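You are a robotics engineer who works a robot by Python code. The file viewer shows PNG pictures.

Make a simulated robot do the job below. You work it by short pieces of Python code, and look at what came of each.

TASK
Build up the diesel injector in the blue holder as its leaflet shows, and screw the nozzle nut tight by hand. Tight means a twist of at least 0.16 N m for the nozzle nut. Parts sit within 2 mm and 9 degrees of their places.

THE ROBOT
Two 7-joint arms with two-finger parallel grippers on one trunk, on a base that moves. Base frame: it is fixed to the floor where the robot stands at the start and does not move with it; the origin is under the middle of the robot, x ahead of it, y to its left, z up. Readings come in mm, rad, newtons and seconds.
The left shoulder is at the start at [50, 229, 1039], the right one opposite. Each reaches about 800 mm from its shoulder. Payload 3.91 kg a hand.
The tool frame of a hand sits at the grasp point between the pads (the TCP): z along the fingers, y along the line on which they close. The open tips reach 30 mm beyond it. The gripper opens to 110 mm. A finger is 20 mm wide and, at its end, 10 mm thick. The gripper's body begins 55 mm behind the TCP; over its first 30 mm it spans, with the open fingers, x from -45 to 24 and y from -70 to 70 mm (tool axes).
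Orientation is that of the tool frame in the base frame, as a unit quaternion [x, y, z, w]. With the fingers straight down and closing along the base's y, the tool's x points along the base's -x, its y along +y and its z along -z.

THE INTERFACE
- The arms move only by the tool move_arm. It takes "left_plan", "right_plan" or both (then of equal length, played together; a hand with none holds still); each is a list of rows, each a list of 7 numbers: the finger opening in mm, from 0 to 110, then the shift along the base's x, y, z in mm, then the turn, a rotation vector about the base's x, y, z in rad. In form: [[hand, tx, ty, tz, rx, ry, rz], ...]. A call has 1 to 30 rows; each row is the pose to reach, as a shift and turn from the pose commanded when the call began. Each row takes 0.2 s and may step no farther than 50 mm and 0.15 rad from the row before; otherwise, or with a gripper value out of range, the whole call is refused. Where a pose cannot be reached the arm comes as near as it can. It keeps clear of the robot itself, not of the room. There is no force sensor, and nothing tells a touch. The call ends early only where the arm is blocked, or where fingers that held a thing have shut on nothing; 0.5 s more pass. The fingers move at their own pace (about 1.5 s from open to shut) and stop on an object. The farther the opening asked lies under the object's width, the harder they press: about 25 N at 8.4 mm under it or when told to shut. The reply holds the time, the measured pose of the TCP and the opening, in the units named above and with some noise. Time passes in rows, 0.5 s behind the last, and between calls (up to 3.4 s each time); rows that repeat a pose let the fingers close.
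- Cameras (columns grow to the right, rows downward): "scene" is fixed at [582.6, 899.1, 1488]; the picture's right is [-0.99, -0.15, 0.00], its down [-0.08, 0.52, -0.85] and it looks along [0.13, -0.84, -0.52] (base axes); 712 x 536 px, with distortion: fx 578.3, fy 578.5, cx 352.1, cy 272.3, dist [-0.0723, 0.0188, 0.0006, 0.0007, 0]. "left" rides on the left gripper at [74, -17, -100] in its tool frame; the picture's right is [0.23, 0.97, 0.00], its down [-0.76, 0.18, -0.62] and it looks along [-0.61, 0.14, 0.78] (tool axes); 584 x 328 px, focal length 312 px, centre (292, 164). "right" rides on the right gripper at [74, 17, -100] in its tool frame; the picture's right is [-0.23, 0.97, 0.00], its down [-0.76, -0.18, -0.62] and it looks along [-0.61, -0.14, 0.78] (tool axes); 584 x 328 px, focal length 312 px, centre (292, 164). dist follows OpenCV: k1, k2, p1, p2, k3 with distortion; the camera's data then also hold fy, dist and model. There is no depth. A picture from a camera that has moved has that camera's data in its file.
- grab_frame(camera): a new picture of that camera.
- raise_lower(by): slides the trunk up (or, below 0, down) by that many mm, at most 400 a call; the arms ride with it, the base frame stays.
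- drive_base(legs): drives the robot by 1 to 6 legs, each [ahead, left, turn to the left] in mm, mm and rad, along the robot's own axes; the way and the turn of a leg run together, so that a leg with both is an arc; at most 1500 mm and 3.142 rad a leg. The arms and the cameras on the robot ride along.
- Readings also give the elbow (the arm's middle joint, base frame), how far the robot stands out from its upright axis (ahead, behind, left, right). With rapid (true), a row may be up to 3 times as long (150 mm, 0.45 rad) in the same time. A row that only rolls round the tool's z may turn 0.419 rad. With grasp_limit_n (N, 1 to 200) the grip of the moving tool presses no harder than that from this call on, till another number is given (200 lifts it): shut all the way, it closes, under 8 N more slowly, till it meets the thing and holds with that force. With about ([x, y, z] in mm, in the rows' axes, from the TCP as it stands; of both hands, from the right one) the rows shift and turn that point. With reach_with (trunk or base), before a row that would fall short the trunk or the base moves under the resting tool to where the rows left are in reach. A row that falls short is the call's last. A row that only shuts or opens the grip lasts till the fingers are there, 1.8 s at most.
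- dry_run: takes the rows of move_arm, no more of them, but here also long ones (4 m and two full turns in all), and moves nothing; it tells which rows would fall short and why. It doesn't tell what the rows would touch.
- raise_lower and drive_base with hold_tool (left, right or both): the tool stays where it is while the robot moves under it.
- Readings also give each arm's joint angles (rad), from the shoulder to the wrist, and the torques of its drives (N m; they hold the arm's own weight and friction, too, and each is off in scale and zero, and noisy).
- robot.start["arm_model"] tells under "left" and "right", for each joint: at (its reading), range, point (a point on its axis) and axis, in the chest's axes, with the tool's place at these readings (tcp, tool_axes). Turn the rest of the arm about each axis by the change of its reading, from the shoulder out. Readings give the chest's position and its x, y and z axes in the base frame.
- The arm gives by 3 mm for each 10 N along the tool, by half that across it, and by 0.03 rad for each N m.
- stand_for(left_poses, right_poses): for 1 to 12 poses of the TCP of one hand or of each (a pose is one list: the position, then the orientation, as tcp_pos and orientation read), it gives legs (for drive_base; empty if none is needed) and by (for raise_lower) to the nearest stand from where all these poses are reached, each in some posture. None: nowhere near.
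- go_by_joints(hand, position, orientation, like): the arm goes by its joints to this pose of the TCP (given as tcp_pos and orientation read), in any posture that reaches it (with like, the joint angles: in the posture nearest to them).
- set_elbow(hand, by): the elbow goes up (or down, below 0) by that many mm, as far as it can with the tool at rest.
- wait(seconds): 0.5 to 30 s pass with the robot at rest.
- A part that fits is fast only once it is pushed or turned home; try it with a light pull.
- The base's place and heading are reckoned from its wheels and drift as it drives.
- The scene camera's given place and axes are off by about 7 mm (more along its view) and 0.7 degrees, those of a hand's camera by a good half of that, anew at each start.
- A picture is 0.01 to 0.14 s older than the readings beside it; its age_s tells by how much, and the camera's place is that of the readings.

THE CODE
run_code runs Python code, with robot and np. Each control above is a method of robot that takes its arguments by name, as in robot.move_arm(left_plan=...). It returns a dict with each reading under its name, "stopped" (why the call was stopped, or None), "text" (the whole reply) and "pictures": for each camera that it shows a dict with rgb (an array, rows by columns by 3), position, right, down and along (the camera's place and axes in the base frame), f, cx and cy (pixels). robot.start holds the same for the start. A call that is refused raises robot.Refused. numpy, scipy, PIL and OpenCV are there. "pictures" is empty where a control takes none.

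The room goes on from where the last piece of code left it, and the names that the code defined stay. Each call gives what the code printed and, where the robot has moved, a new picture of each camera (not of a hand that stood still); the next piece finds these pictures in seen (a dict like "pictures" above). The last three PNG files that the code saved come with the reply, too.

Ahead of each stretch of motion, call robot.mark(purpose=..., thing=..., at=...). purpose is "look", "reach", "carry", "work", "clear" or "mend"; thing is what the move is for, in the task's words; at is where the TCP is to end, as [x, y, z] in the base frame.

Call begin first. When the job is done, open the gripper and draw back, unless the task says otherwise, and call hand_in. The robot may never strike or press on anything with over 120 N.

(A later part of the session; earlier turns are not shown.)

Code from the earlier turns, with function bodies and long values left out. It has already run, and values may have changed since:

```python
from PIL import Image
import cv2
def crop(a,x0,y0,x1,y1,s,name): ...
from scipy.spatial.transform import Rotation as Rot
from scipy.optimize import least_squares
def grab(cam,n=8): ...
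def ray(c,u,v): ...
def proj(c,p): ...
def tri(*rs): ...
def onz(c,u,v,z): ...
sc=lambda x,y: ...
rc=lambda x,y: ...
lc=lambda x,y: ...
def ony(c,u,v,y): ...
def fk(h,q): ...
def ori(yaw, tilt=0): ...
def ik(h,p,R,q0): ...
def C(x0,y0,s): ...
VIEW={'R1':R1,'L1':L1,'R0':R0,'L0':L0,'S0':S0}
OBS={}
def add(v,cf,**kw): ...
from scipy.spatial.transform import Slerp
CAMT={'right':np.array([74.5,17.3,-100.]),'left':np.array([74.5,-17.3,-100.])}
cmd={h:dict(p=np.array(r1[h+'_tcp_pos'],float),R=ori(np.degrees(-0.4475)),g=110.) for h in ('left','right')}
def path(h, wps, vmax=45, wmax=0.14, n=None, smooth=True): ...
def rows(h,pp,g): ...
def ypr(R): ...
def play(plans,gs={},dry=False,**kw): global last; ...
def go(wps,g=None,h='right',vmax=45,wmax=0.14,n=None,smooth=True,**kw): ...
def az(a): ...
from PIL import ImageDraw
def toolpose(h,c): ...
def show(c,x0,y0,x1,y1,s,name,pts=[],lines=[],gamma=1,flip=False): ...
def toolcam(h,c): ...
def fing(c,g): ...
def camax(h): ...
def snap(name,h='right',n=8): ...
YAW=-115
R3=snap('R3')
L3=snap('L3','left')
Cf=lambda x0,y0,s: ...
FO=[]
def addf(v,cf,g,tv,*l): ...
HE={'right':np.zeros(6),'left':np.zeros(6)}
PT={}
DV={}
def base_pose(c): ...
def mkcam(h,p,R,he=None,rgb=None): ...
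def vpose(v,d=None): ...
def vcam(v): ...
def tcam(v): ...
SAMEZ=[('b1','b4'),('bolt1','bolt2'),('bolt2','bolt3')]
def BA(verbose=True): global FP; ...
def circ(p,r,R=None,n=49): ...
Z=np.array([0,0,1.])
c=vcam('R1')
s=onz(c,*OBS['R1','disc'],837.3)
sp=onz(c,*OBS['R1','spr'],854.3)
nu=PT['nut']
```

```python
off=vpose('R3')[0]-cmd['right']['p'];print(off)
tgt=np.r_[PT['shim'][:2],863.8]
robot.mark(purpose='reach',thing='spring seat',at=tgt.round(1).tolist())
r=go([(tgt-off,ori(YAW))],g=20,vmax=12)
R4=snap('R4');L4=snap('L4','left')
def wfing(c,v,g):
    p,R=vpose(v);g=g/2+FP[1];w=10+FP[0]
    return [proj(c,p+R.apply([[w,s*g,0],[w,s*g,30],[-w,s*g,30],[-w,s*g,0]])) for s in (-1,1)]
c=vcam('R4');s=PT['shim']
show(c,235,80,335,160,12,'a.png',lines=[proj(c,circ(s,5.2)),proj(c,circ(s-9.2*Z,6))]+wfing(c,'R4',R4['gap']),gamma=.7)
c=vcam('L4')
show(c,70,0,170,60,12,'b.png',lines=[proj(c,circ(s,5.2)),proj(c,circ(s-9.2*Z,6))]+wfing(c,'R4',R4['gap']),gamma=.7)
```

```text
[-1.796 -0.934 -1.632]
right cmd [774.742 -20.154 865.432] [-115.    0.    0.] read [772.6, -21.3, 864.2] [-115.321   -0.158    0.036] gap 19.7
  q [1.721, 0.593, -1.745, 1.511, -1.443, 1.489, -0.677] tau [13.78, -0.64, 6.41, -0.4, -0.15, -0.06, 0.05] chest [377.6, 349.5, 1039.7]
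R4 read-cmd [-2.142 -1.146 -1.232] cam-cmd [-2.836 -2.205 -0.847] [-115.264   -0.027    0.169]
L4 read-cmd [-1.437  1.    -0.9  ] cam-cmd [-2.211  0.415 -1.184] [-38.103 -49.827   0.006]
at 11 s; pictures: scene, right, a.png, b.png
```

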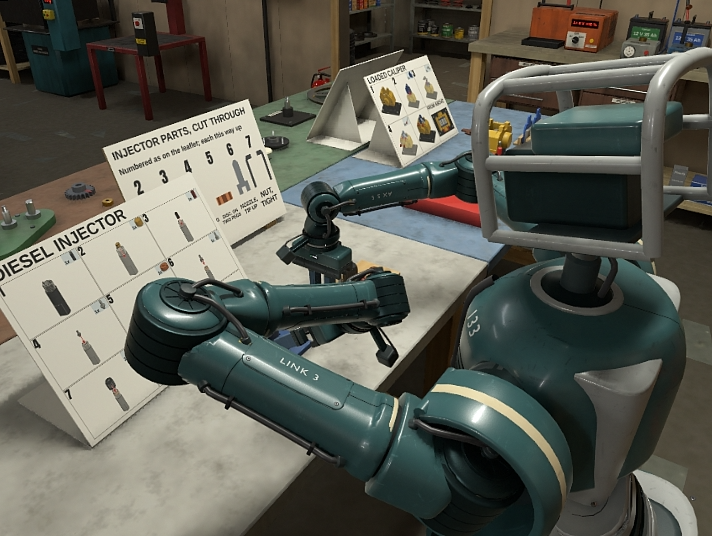

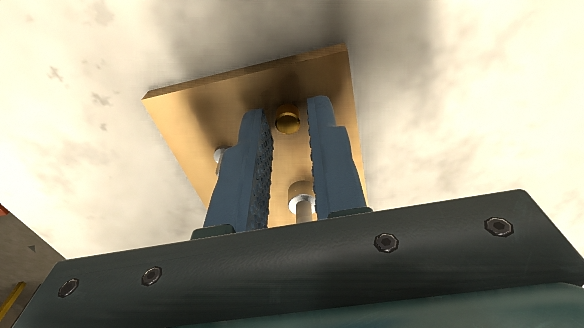

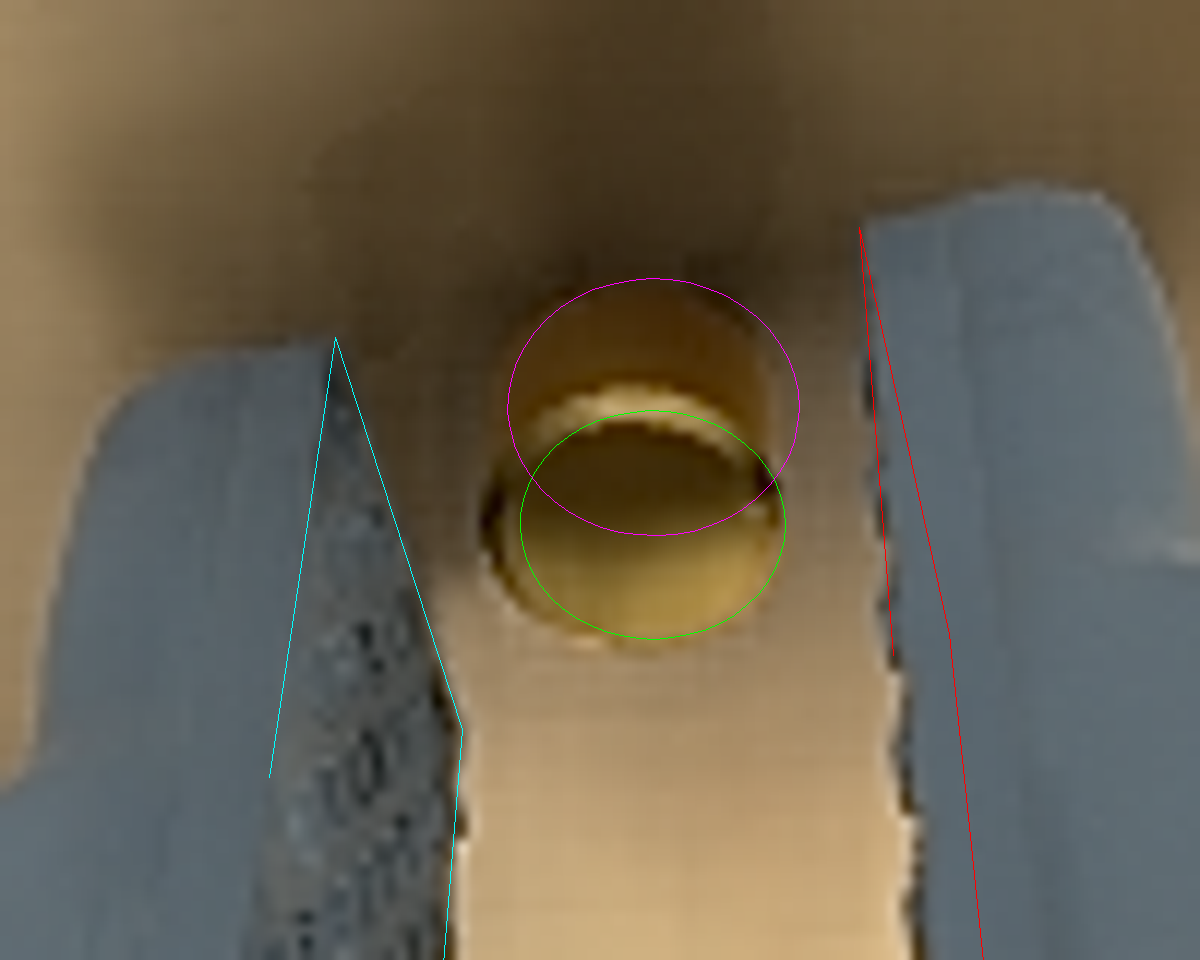

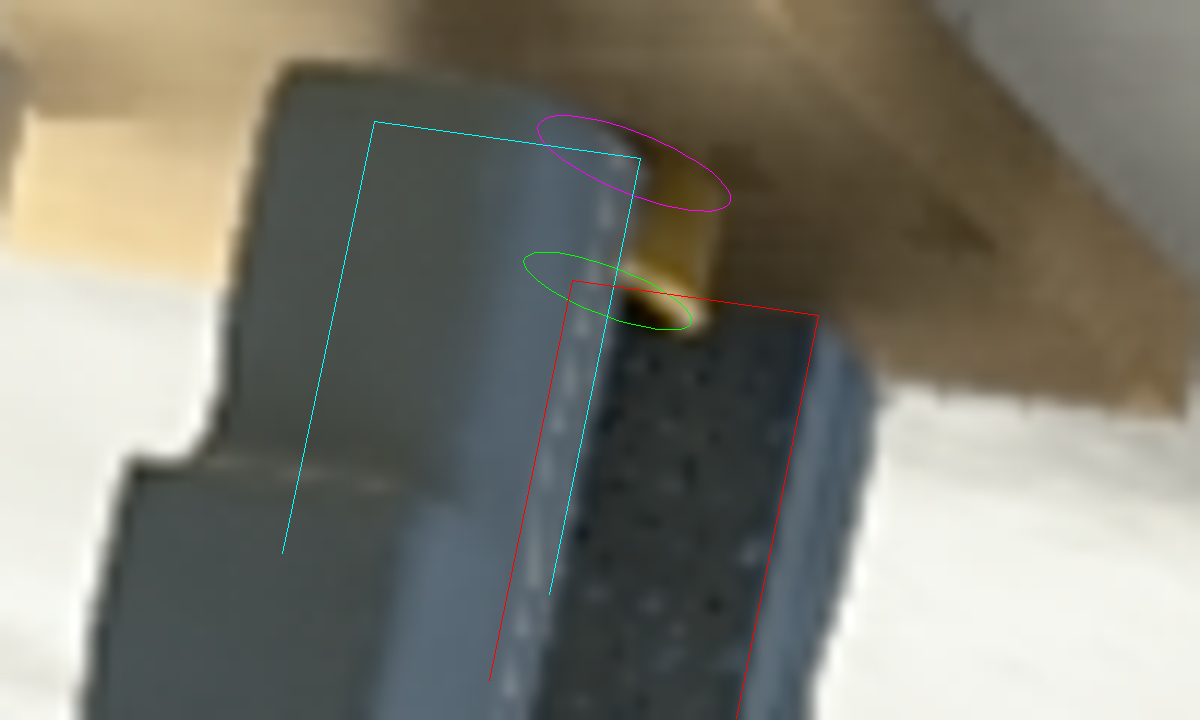

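```python
def grip(g,**kw): return play({'right':[(cmd['right']['p'],cmd['right']['R'])]},{'right':g},**kw)
add('R4',C(235,80,12),shim=(634,533))
r=grip(0,grasp_limit_n=12)
R5=snap('R5');L5=snap('L5','left')
t=tcam('R5')
show(t,235,80,335,160,12,'a.png',lines=[proj(t,circ([0,0,24.8],5.2)),proj(t,circ([0,0,34],6))],gamma=.6)
show(L5,70,0,170,60,12,'b.png',gamma=.7)
show(R4,130,30,360,110,7,'c.png',gamma=.7)
```

```text
right cmd [774.742 -20.154 865.432] [-115.    0.    0.] read [772.5, -21.1, 864.0] [-115.163   -0.158    0.035] gap 11.2
  q [1.721, 0.593, -1.745, 1.511, -1.443, 1.489, -0.675] tau [13.73, 0.12, 6.26, -0.21, -0.04, 0.01, -0.03] chest [377.6, 349.5, 1039.6]
R5 read-cmd [-2.242 -0.946 -1.432] cam-cmd [-2.914 -1.931 -1.042] [-115.247   -0.032    0.173]
L5 read-cmd [-1.437  1.    -0.9  ] cam-cmd [-2.206  0.421 -1.169] [-38.1   -49.833   0.006]
at 12 s; pictures: scene, right, a.png, b.png, c.png
```

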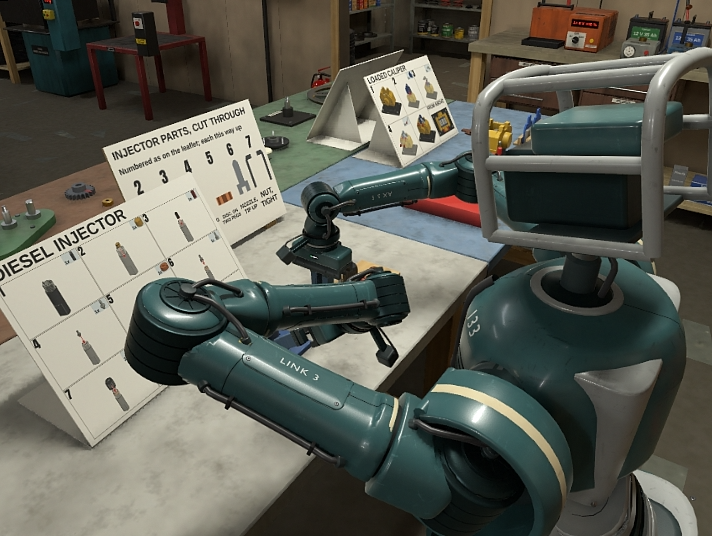

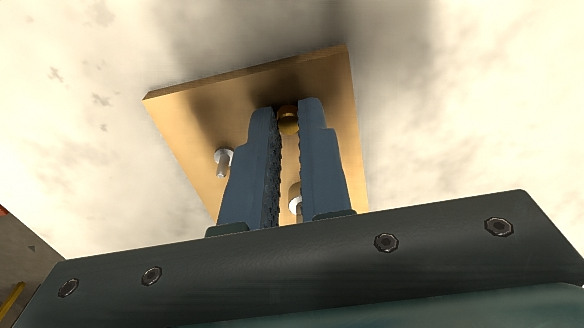

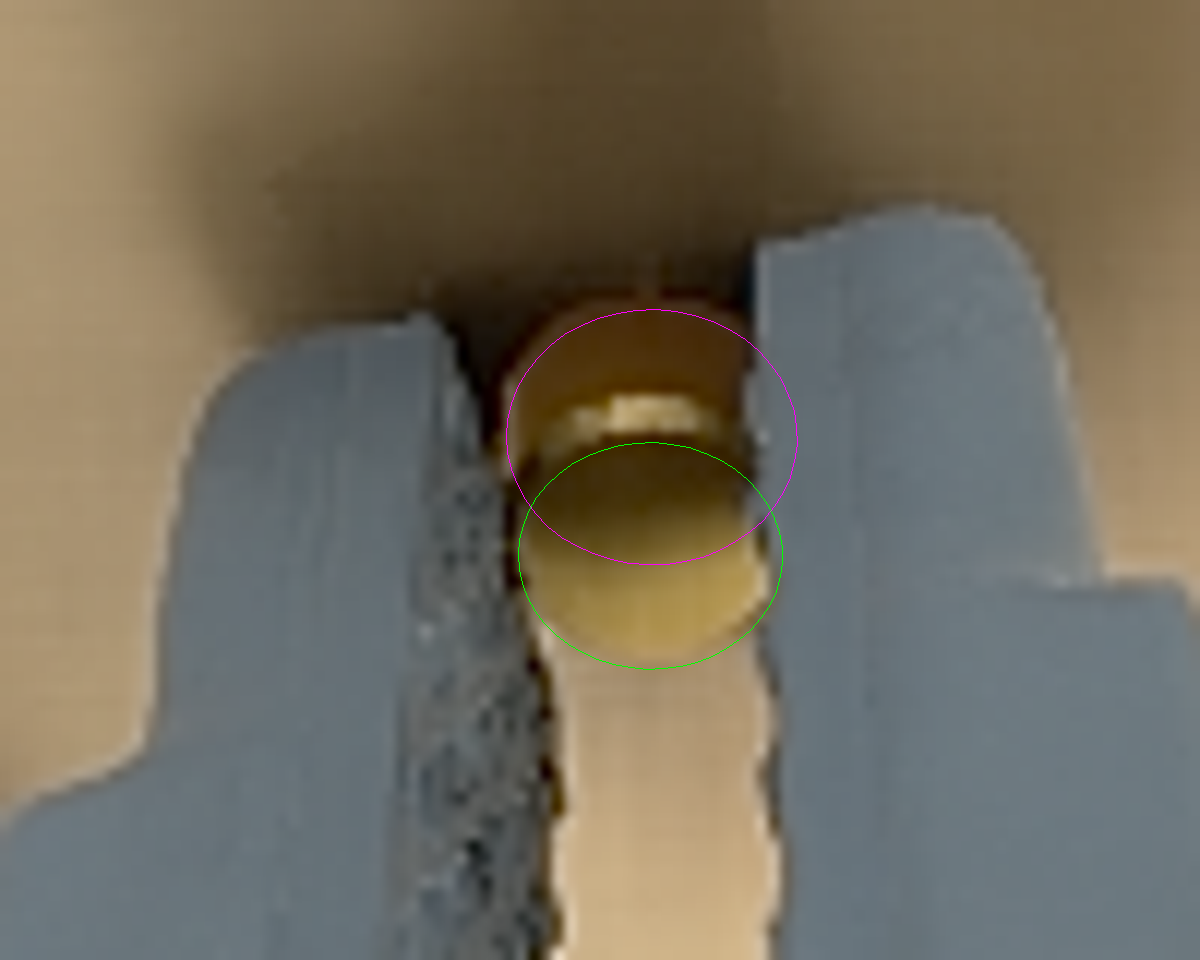

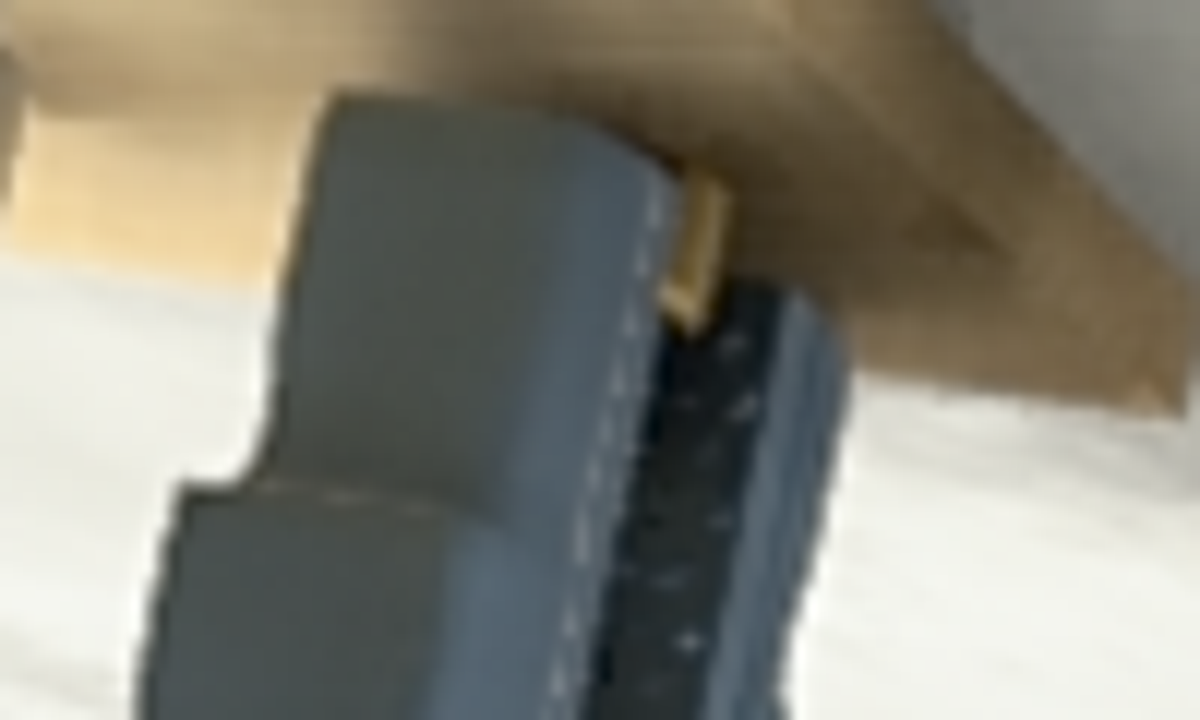

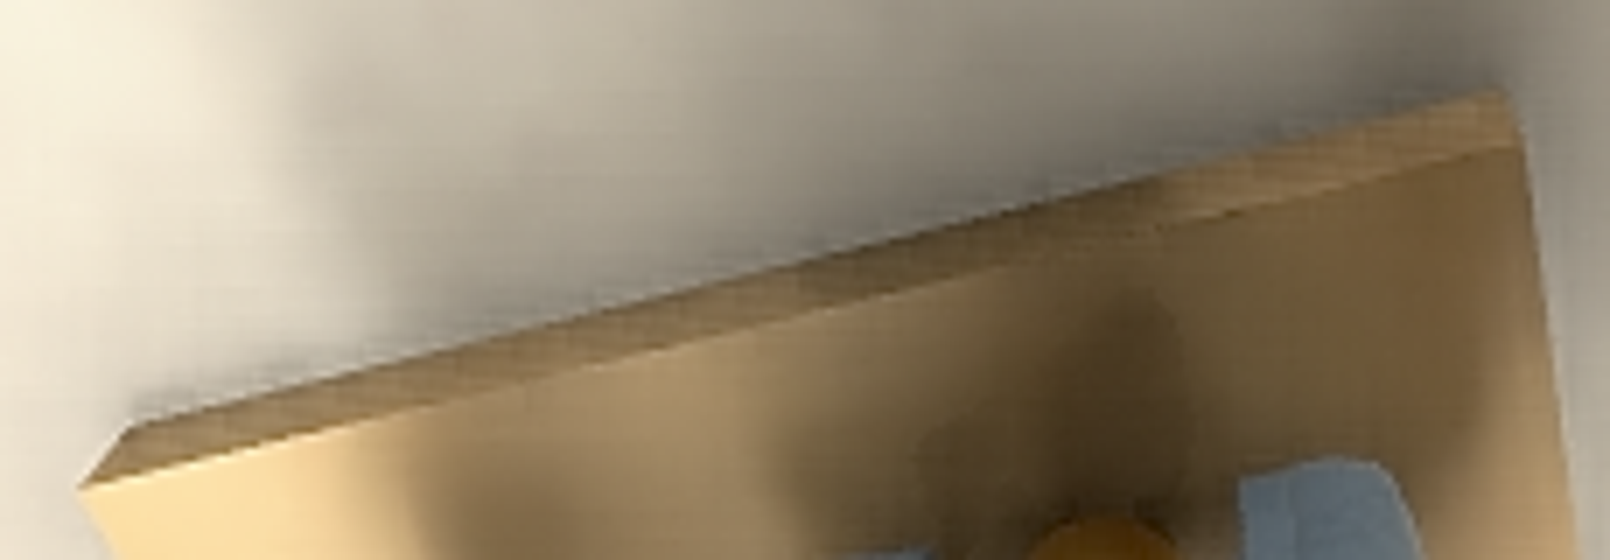

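```python
add('R4',C(130,30,7),b1=(75,491),b4=(1523,143))
def arc(p1,R1_,up0=80,up1=30,n=24,r0=0.1,r1=0.85):
    p0=cmd['right']['p'];p1=np.array(p1,float);a=p0+up0*Z;b=p1+up1*Z
    sl=Slerp([0,1],Rot.concatenate([cmd['right']['R'],R1_]));out=[]
    for t in np.linspace(0,1,n+1)[1:]:
        u=np.clip((t-r0)/(r1-r0),0,1);u=u*u*(3-2*u)
        out.append(((1-t)**3*p0+3*t*(1-t)**2*a+3*t*t*(1-t)*b+t**3*p1,sl(u)))
    return out
H=PT['bore'].copy()
w=arc(H+60*Z-off,ori(YAW),100,35)
print(np.array([x[0] for x in w[::3]]))
robot.mark(purpose='carry',thing='spring seat',at=(H+31*Z).round(1).tolist())
r=go(w,vmax=35)
R6=snap('R6');L6=snap('L6','left')
c=vcam('R6')
show(c,235,55,335,145,12,'a.png',lines=[proj(c,circ(H,6.4)),proj(c,circ(H,11))],gamma=.7)
c=vcam('L6')
show(c,255,110,335,210,11,'b.png',lines=[proj(c,circ(H,6.4)),proj(c,circ(H,11))]+wfing(c,'R6',R6['gap']),gamma=.9)
```

```text
[[775.054 -19.383 877.672]
 [779.311  -8.882 911.155]
 [787.424  11.13  939.447]
 [797.947  37.087 962.122]
 [809.434  65.421 978.753]
 [820.439  92.566 988.913]
 [829.516 114.956 992.177]
 [835.219 129.024 988.118]]
right cmd [836.433 132.018 981.132] [-115.    0.    0.] read [828.8, 109.0, 990.5] [-115.321   -0.219    0.132] gap 0.0
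  q [1.89, 0.185, -1.606, 1.21, -1.288, 1.705, -0.539] tau [13.91, 0.65, 5.53, -1.06, -0.09, -0.01, 0.02] chest [377.5, 349.4, 1039.6]
STOPPED stopped in row 8 (right hand): the held thing left the tool; the commanded pose is now the measured one time_s: 13.4
left_tcp_pos: [741.3, 184.1, 934.6]
left_orientation: [0.295, 0.857, -0.137, 0.399]
left_finger_gap: 110.0
left_joint angles: [1.965, 0.351, -1.822, 2.316, 0.904, -1.435, 1.881]
left_joint torques: [6.71, 1.23, 4.68, -1.3, -0.9, 0.08, 0.03]
left_elbow: [808.4, 492.8, 1150.0]
right_tcp_pos: [828.8, 109.0, 990.5]
right_orientation: [0.845, 0.535, -0.001, 0.002]
right_finger_gap: 0.0
right_joint angles: [1.89, 0.185, -1.606, 1.21, -1.288, 1.705, -0.539]
right_joint torques: [13.91, 0.65, 5.53, -1.06, -0.09, -0.01, 0.02]
right_elbow: [571.9, -39.3, 1135.6]
right joints allow a turn about the tool's z of: [3.665, -2.443]
trunk travel left (down, up): [-260.0, 243.0]
robot x, y, heading: [376.7, 354.7, -0.448]
stands out: [567.0, 295.0, 383.0, 329.0]
chest position: [377.5, 349.4, 1039.6]
chest axes: [[0.9016, -0.4325, 0.0], [0.4325, 0.9016, 0.0001], [-0.0001, -0.0001, 1.0]]
stopped in row 8 (right hand): the held thing left the tool; the commanded pose is now the measured one
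R6 read-cmd [ -7.633 -23.018   9.368] cam-cmd [ -8.851 -22.422   9.845] [-115.297   -0.162    0.114]
L6 read-cmd [-1.537  0.9   -0.9  ] cam-cmd [-2.303  0.228 -1.171] [-38.126 -49.829   0.044]
at 13 s; pictures: scene, right, a.png, b.png
```

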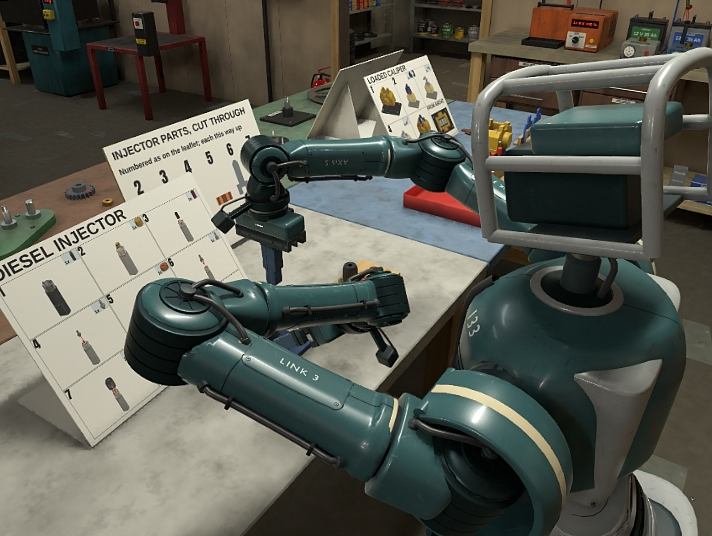

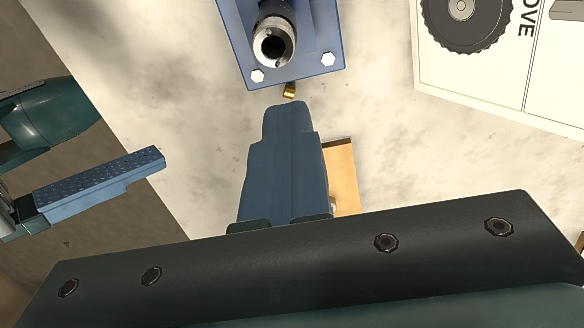

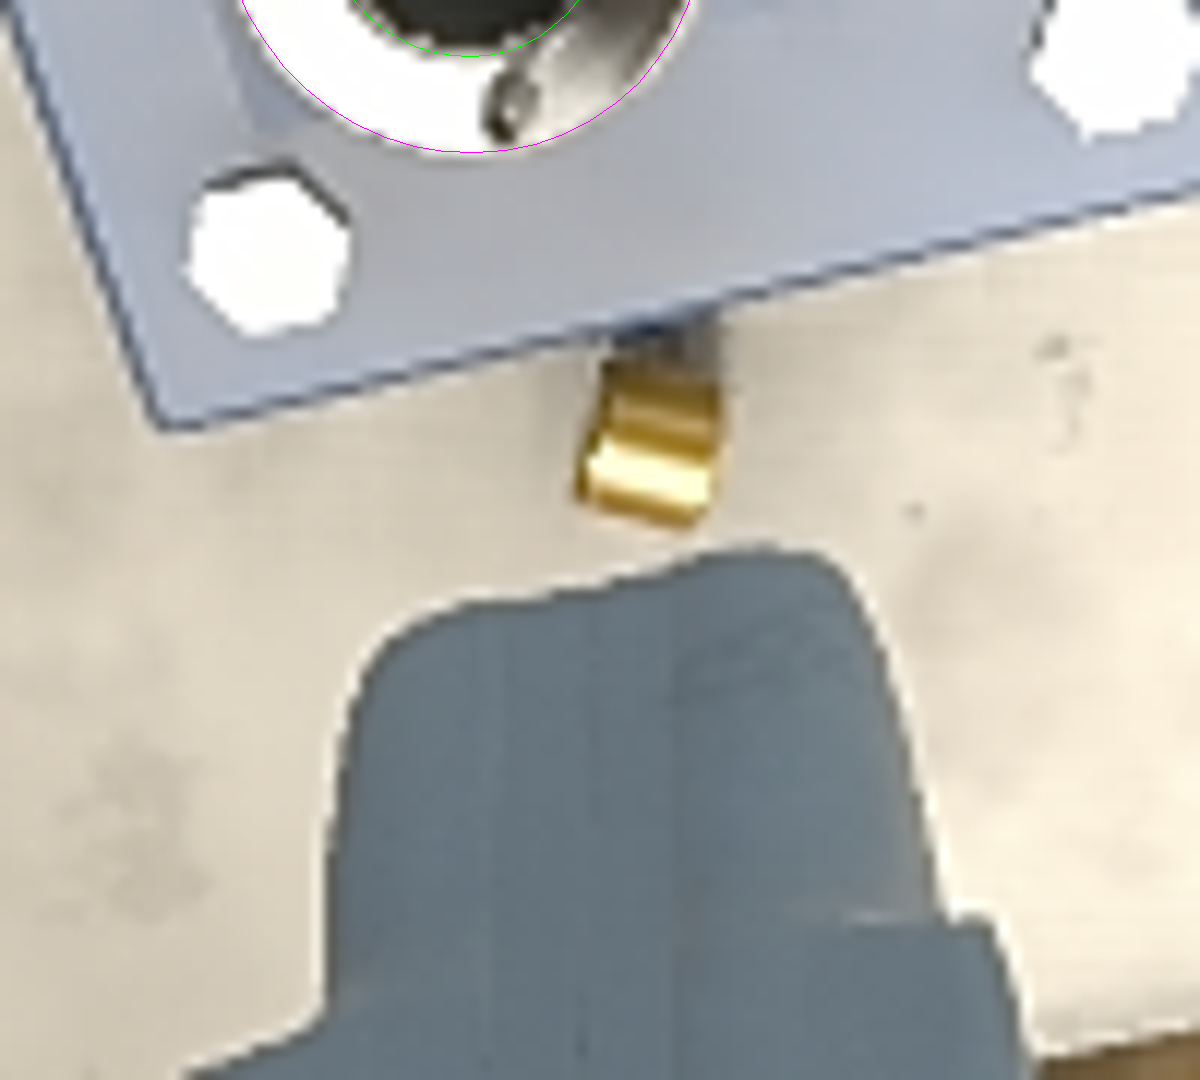

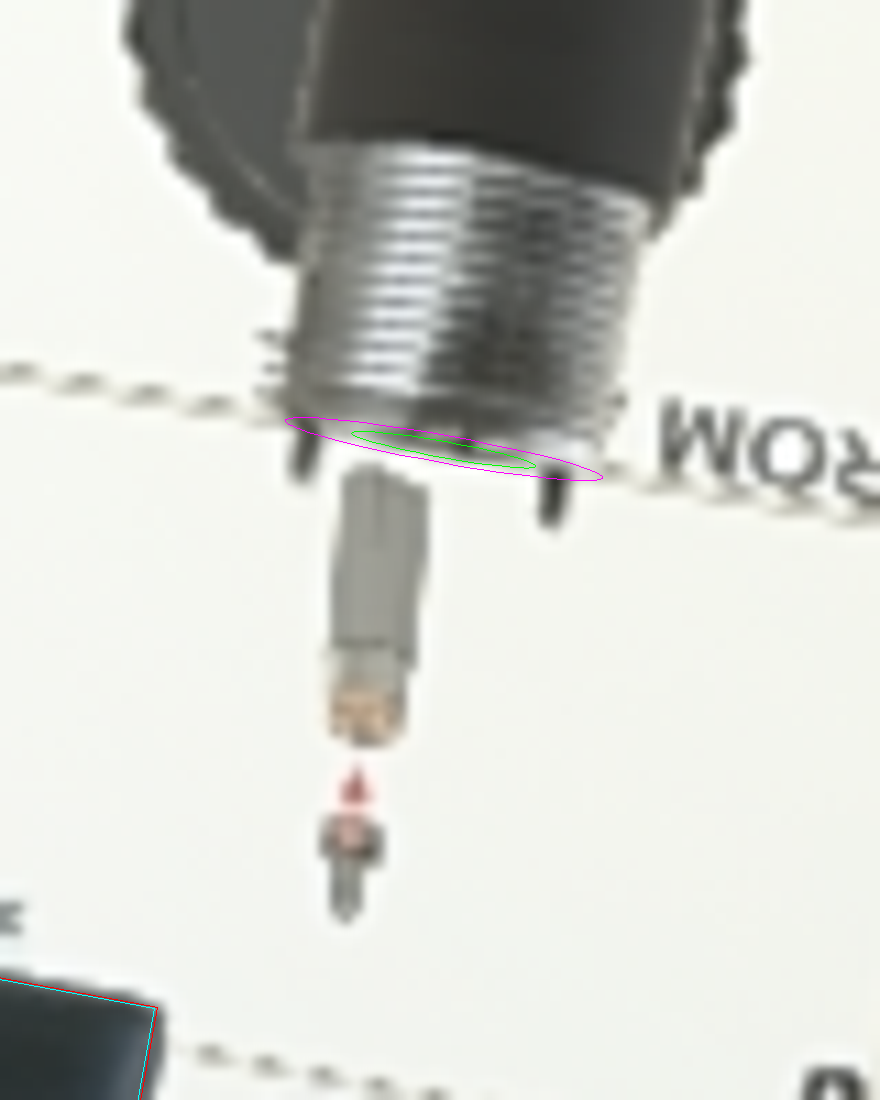

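```python
R7=snap('R7');L7=snap('L7','left');S7=grab('scene',2)
show(R7,0,0,584,328,2.5,'a.png');show(L7,0,0,584,328,2.5,'b.png');show(S7,0,0,712,536,2,'c.png')
print(onz(vcam('R6'),*C(235,55,12)(650,445),829.3))
```

```text
R7 read-cmd [ -7.633 -23.018   9.368] cam-cmd [ -8.851 -22.422   9.845] [-115.297   -0.162    0.114]
L7 read-cmd [-1.537  0.9   -0.9  ] cam-cmd [-2.303  0.228 -1.171] [-38.126 -49.829   0.044]
[797.628  71.875 829.3  ]
at 13 s; pictures: a.png, b.png, c.png
```

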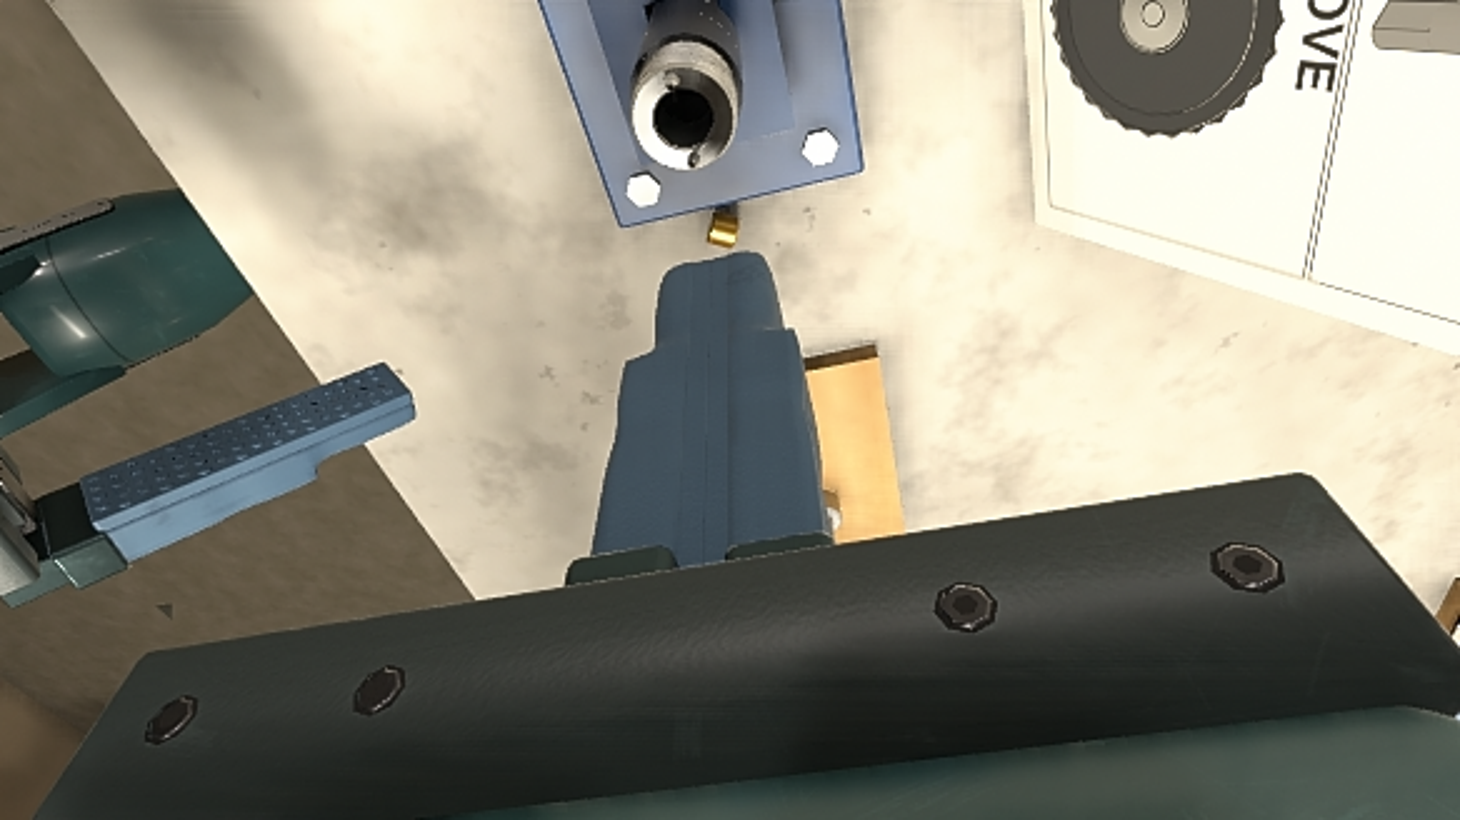

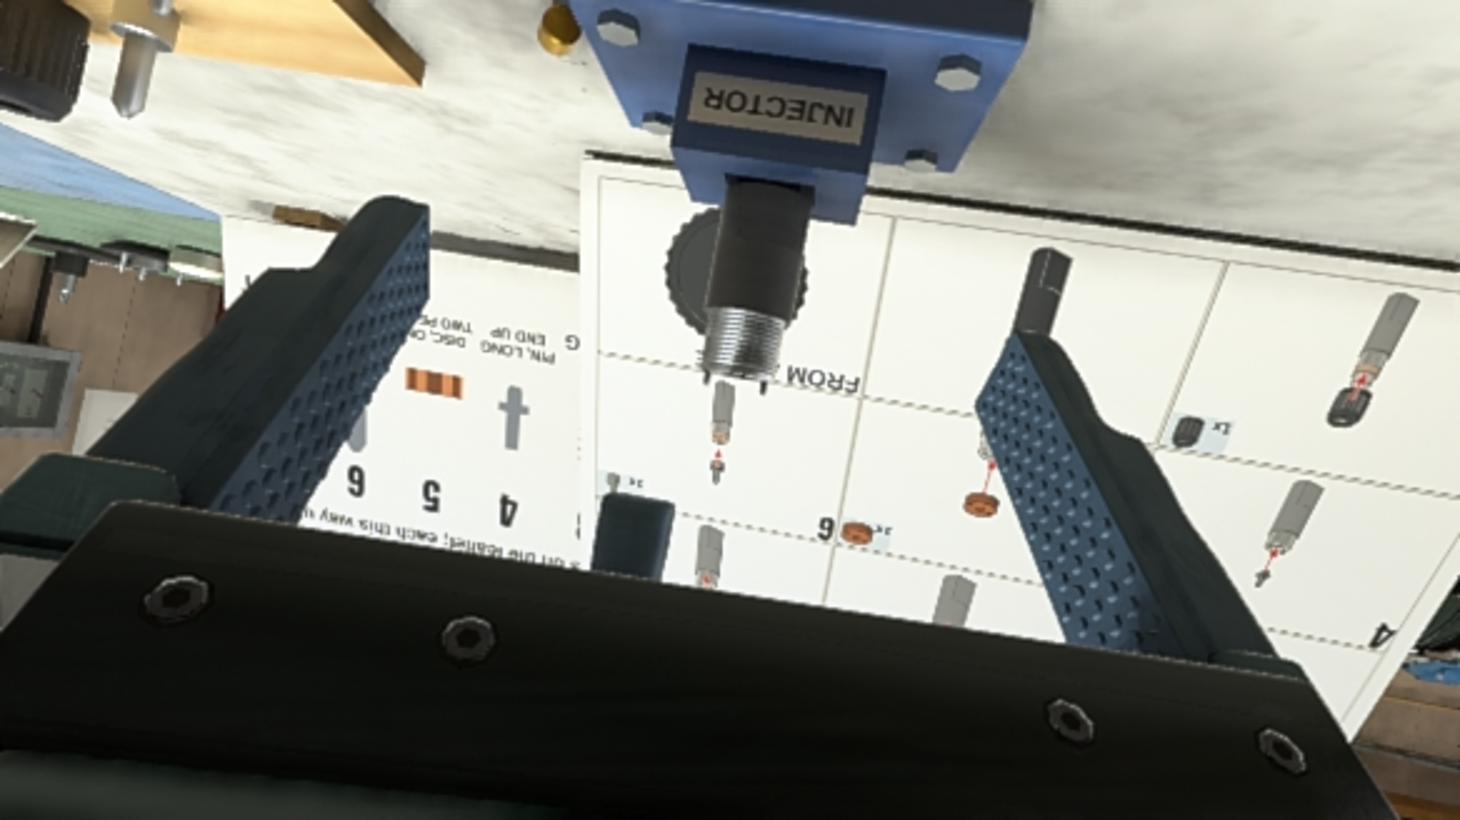

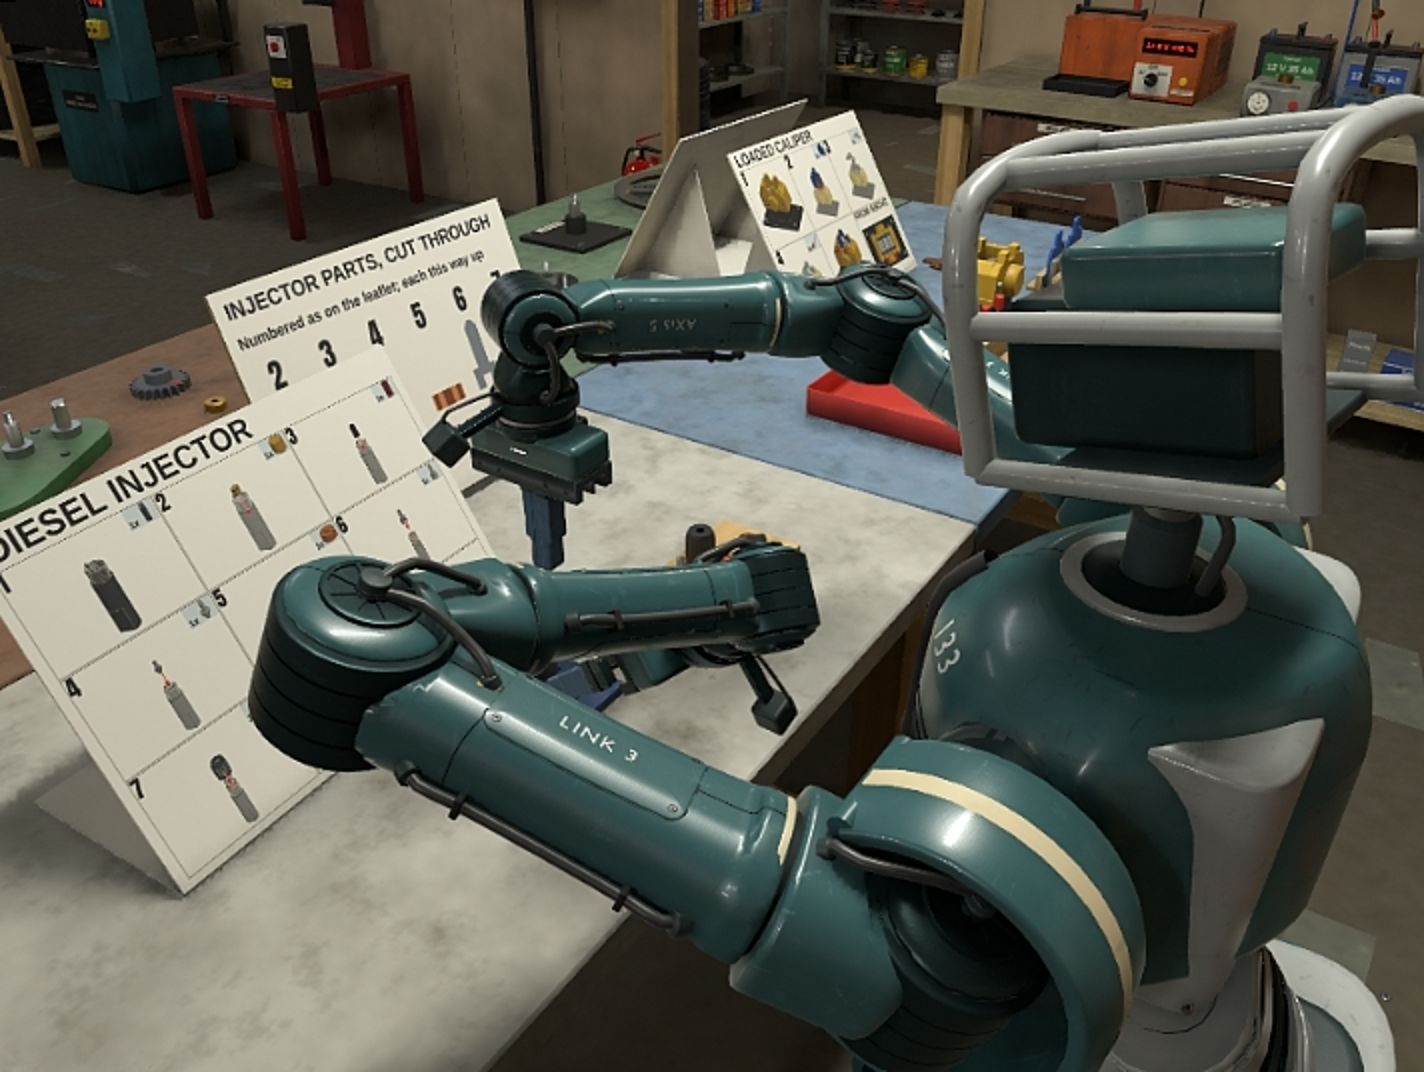

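```python
def tf(t,g):
    w=10+FP[0];g=g/2+FP[1]
    return [proj(t,[[w,s*g,-30],[w,s*g,30],[-w,s*g,30],[-w,s*g,-30]]) for s in (-1,1)]
def side(names,out):
    ims=[Image.open(n) for n in names];W=sum(i.width for i in ims);o=Image.new('RGB',(W,max(i.height for i in ims)));x=0
    for i in ims: o.paste(i,(x,0));x+=i.width
    o.save(out)
import os
os.makedirs('/tmp/w',exist_ok=True)
for v in ('R4','R5'):
    t=tcam(v);show(t,240,85,330,235,8,f'/tmp/w/{v}.bmp',lines=tf(t,VIEW[v]['gap']),gamma=.55)
side(['/tmp/w/R4.bmp','/tmp/w/R5.bmp'],'a.png')
for v,tv in (('L4','R4'),('L5','R5')):
    c=vcam(v);show(c,70,0,150,110,9,f'/tmp/w/{v}.bmp',lines=wfing(c,tv,VIEW[tv]['gap']),gamma=.5,flip=True)
side(['/tmp/w/L4.bmp','/tmp/w/L5.bmp'],'b.png')
show(R7,20,135,175,235,9,'c.png')
```

```text
at 13 s; pictures: a.png, b.png, c.png
```

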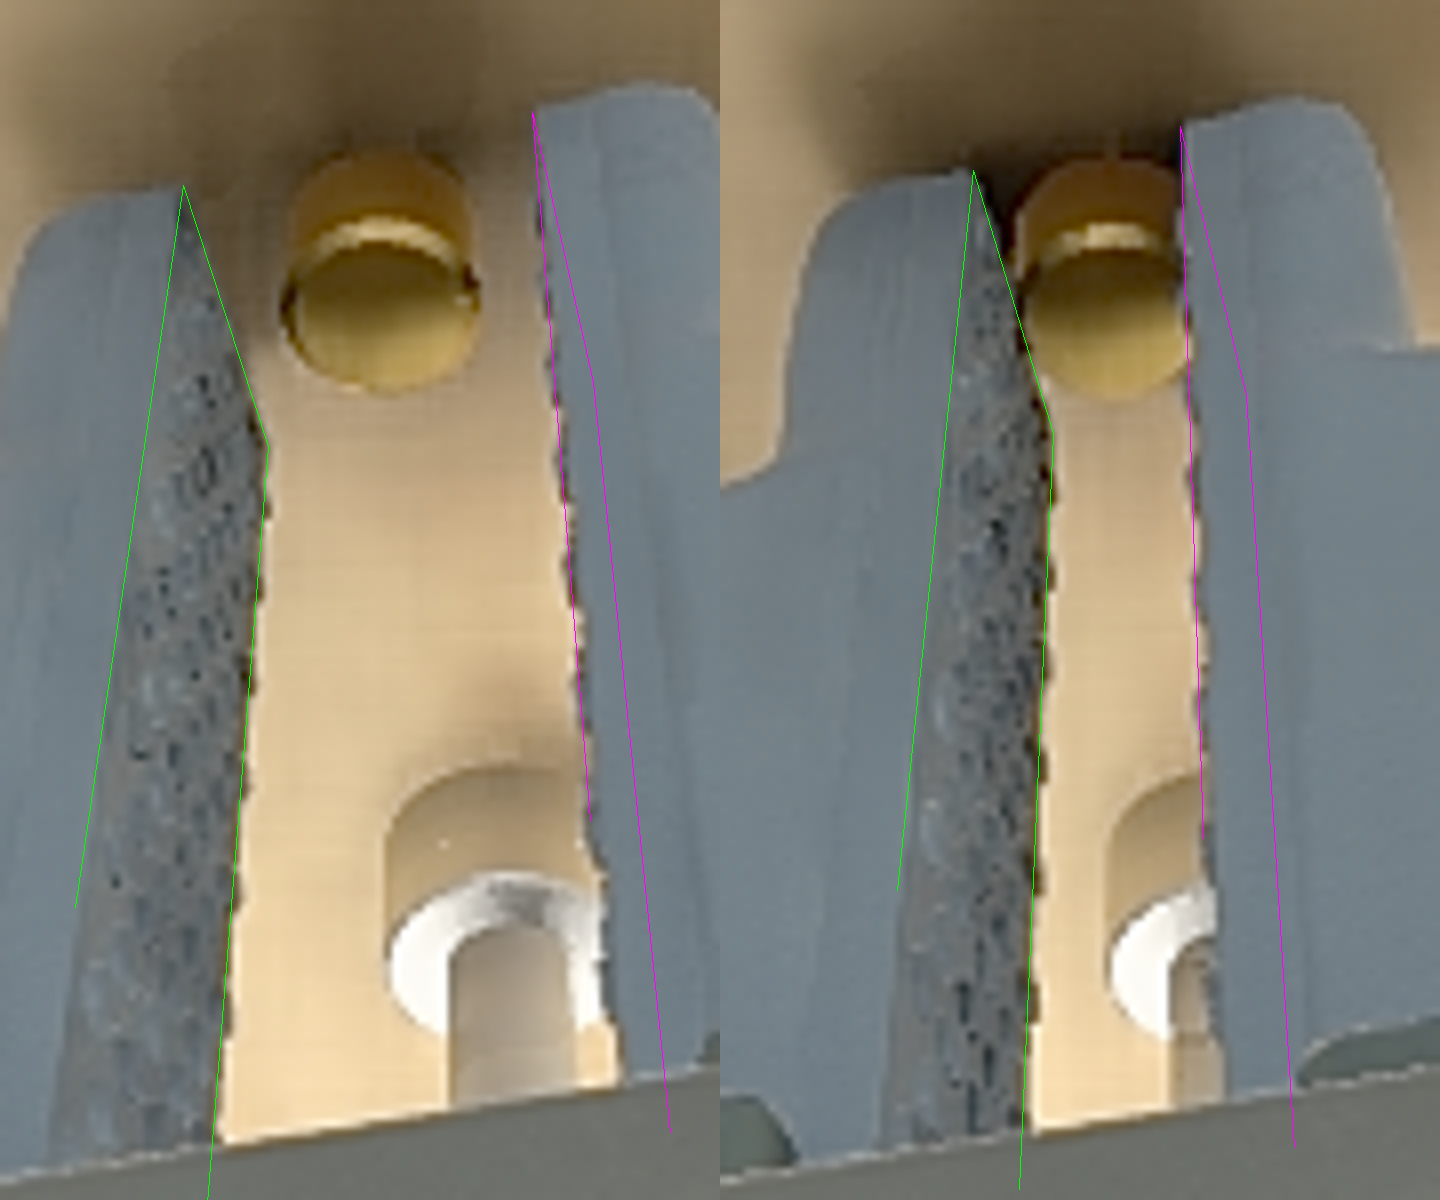

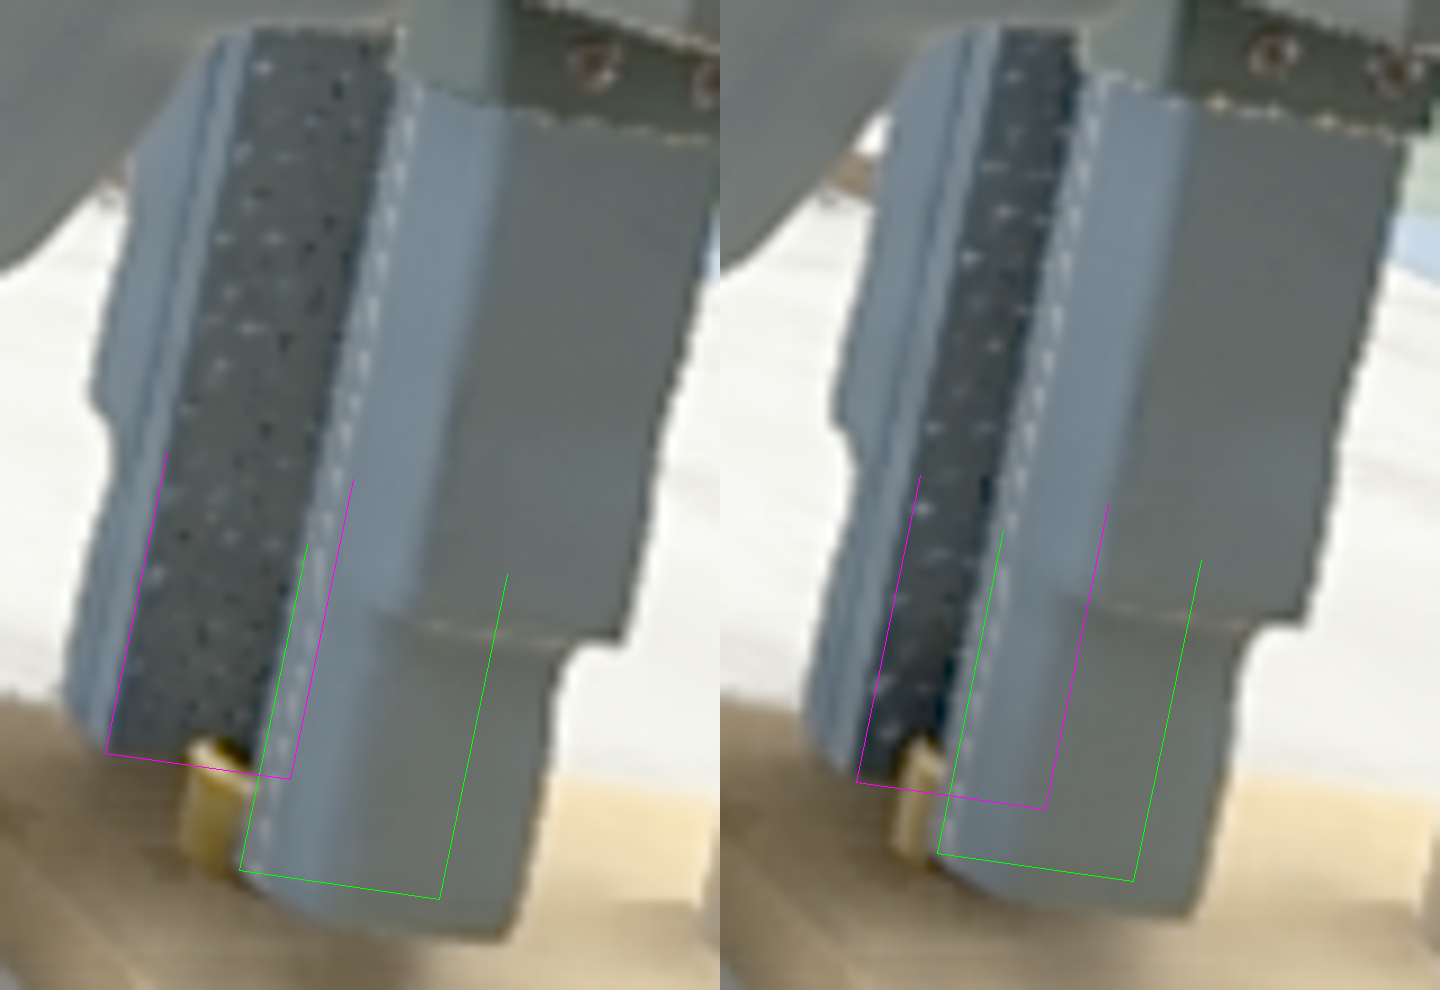

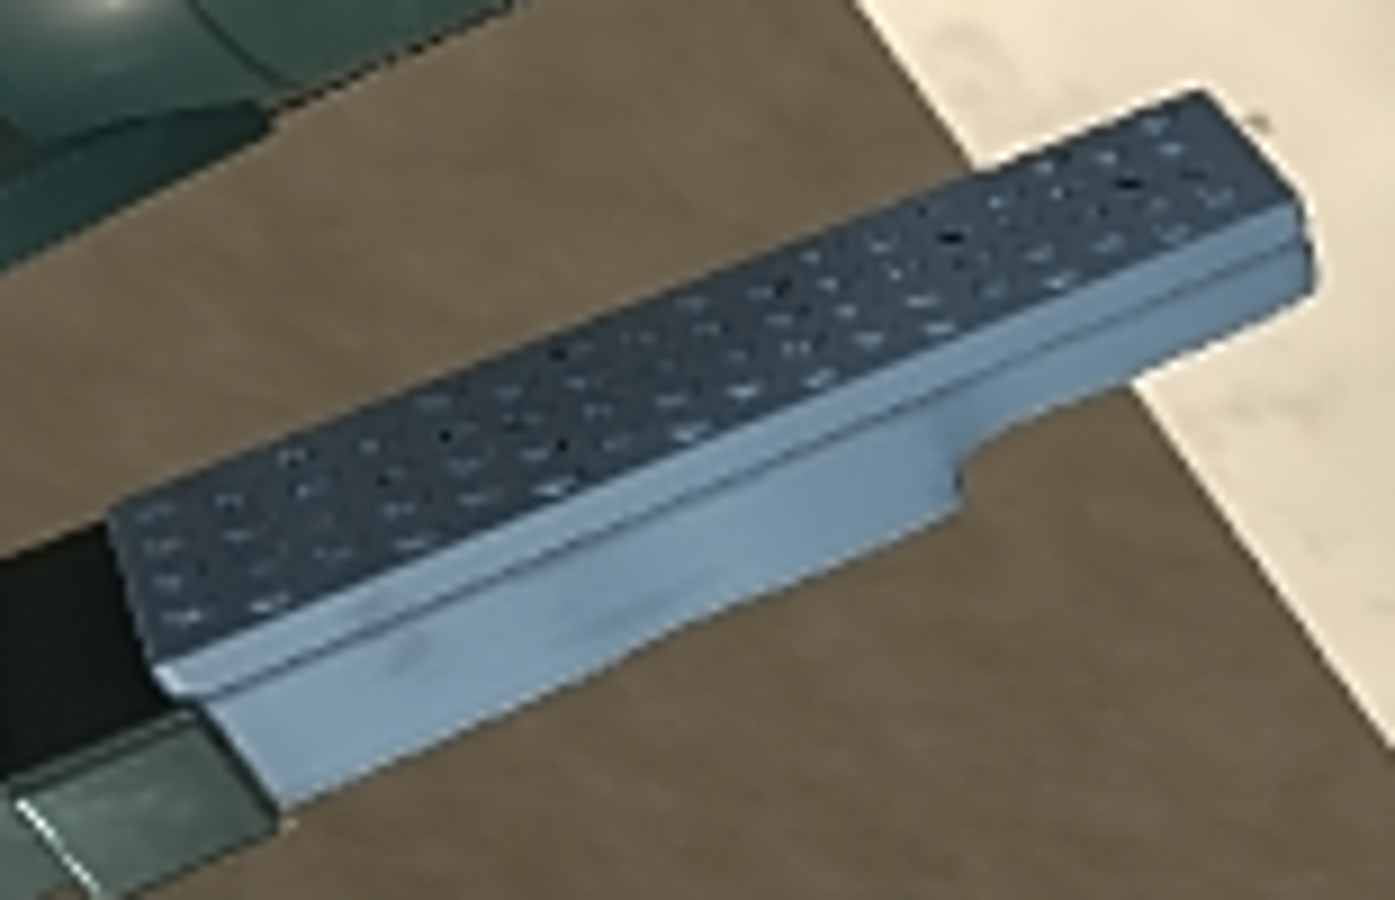

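```python
show(R7,235,15,355,110,11,'a.png',gamma=.9)
show(L7,205,0,285,65,14,'b.png',gamma=.7)
def rect(c,o,ex,ey,xr,yr,s,name,gamma=1,grid=5,lines=[]):
    xs=np.arange(xr[0],xr[1],1/s)+.5/s;ys=np.arange(yr[1],yr[0],-1/s)-.5/s
    X,Y=np.meshgrid(xs,ys);p=np.array(o)+X.reshape(-1,1)*np.array(ex)+Y.reshape(-1,1)*np.array(ey)
    uv=proj(c,p).astype(np.float32)
    a=cv2.remap(c['rgb'].astype(np.float32),uv[:,0].reshape(X.shape),uv[:,1].reshape(X.shape),cv2.INTER_CUBIC)
    im=Image.fromarray((255*(np.clip(a,0,255)/255)**gamma).astype(np.uint8));d=ImageDraw.Draw(im)
    T=lambda x,y:((x-xr[0])*s,(yr[1]-y)*s)
    if grid:
        gx=np.arange(np.ceil(xr[0]/grid)*grid,xr[1],grid);gy=np.arange(np.ceil(yr[0]/grid)*grid,yr[1],grid)
        for x in gx:
            d.text((T(x,0)[0]+2,2),f'{x:g}',fill=(255,0,0))
            for y in gy:
                u,v=T(x,y);d.line([u-4,v,u+4,v],fill=(0,255,0));d.line([u,v-4,u,v+4],fill=(0,255,0))
        for y in gy: d.text((2,T(0,y)[1]-5),f'{y:g}',fill=(255,0,0))
    for l in lines: d.line([T(*p[:2]) for p in l],fill=(255,0,255))
    im.save(name);return a
rect(tcam('R2'),[0,-55.7,30],[1,0,0],[0,0,-1],(-14,14),(-3,25),30,'c.png',gamma=.6)
```

```text
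at 13 s; pictures: a.png, b.png, c.png
```

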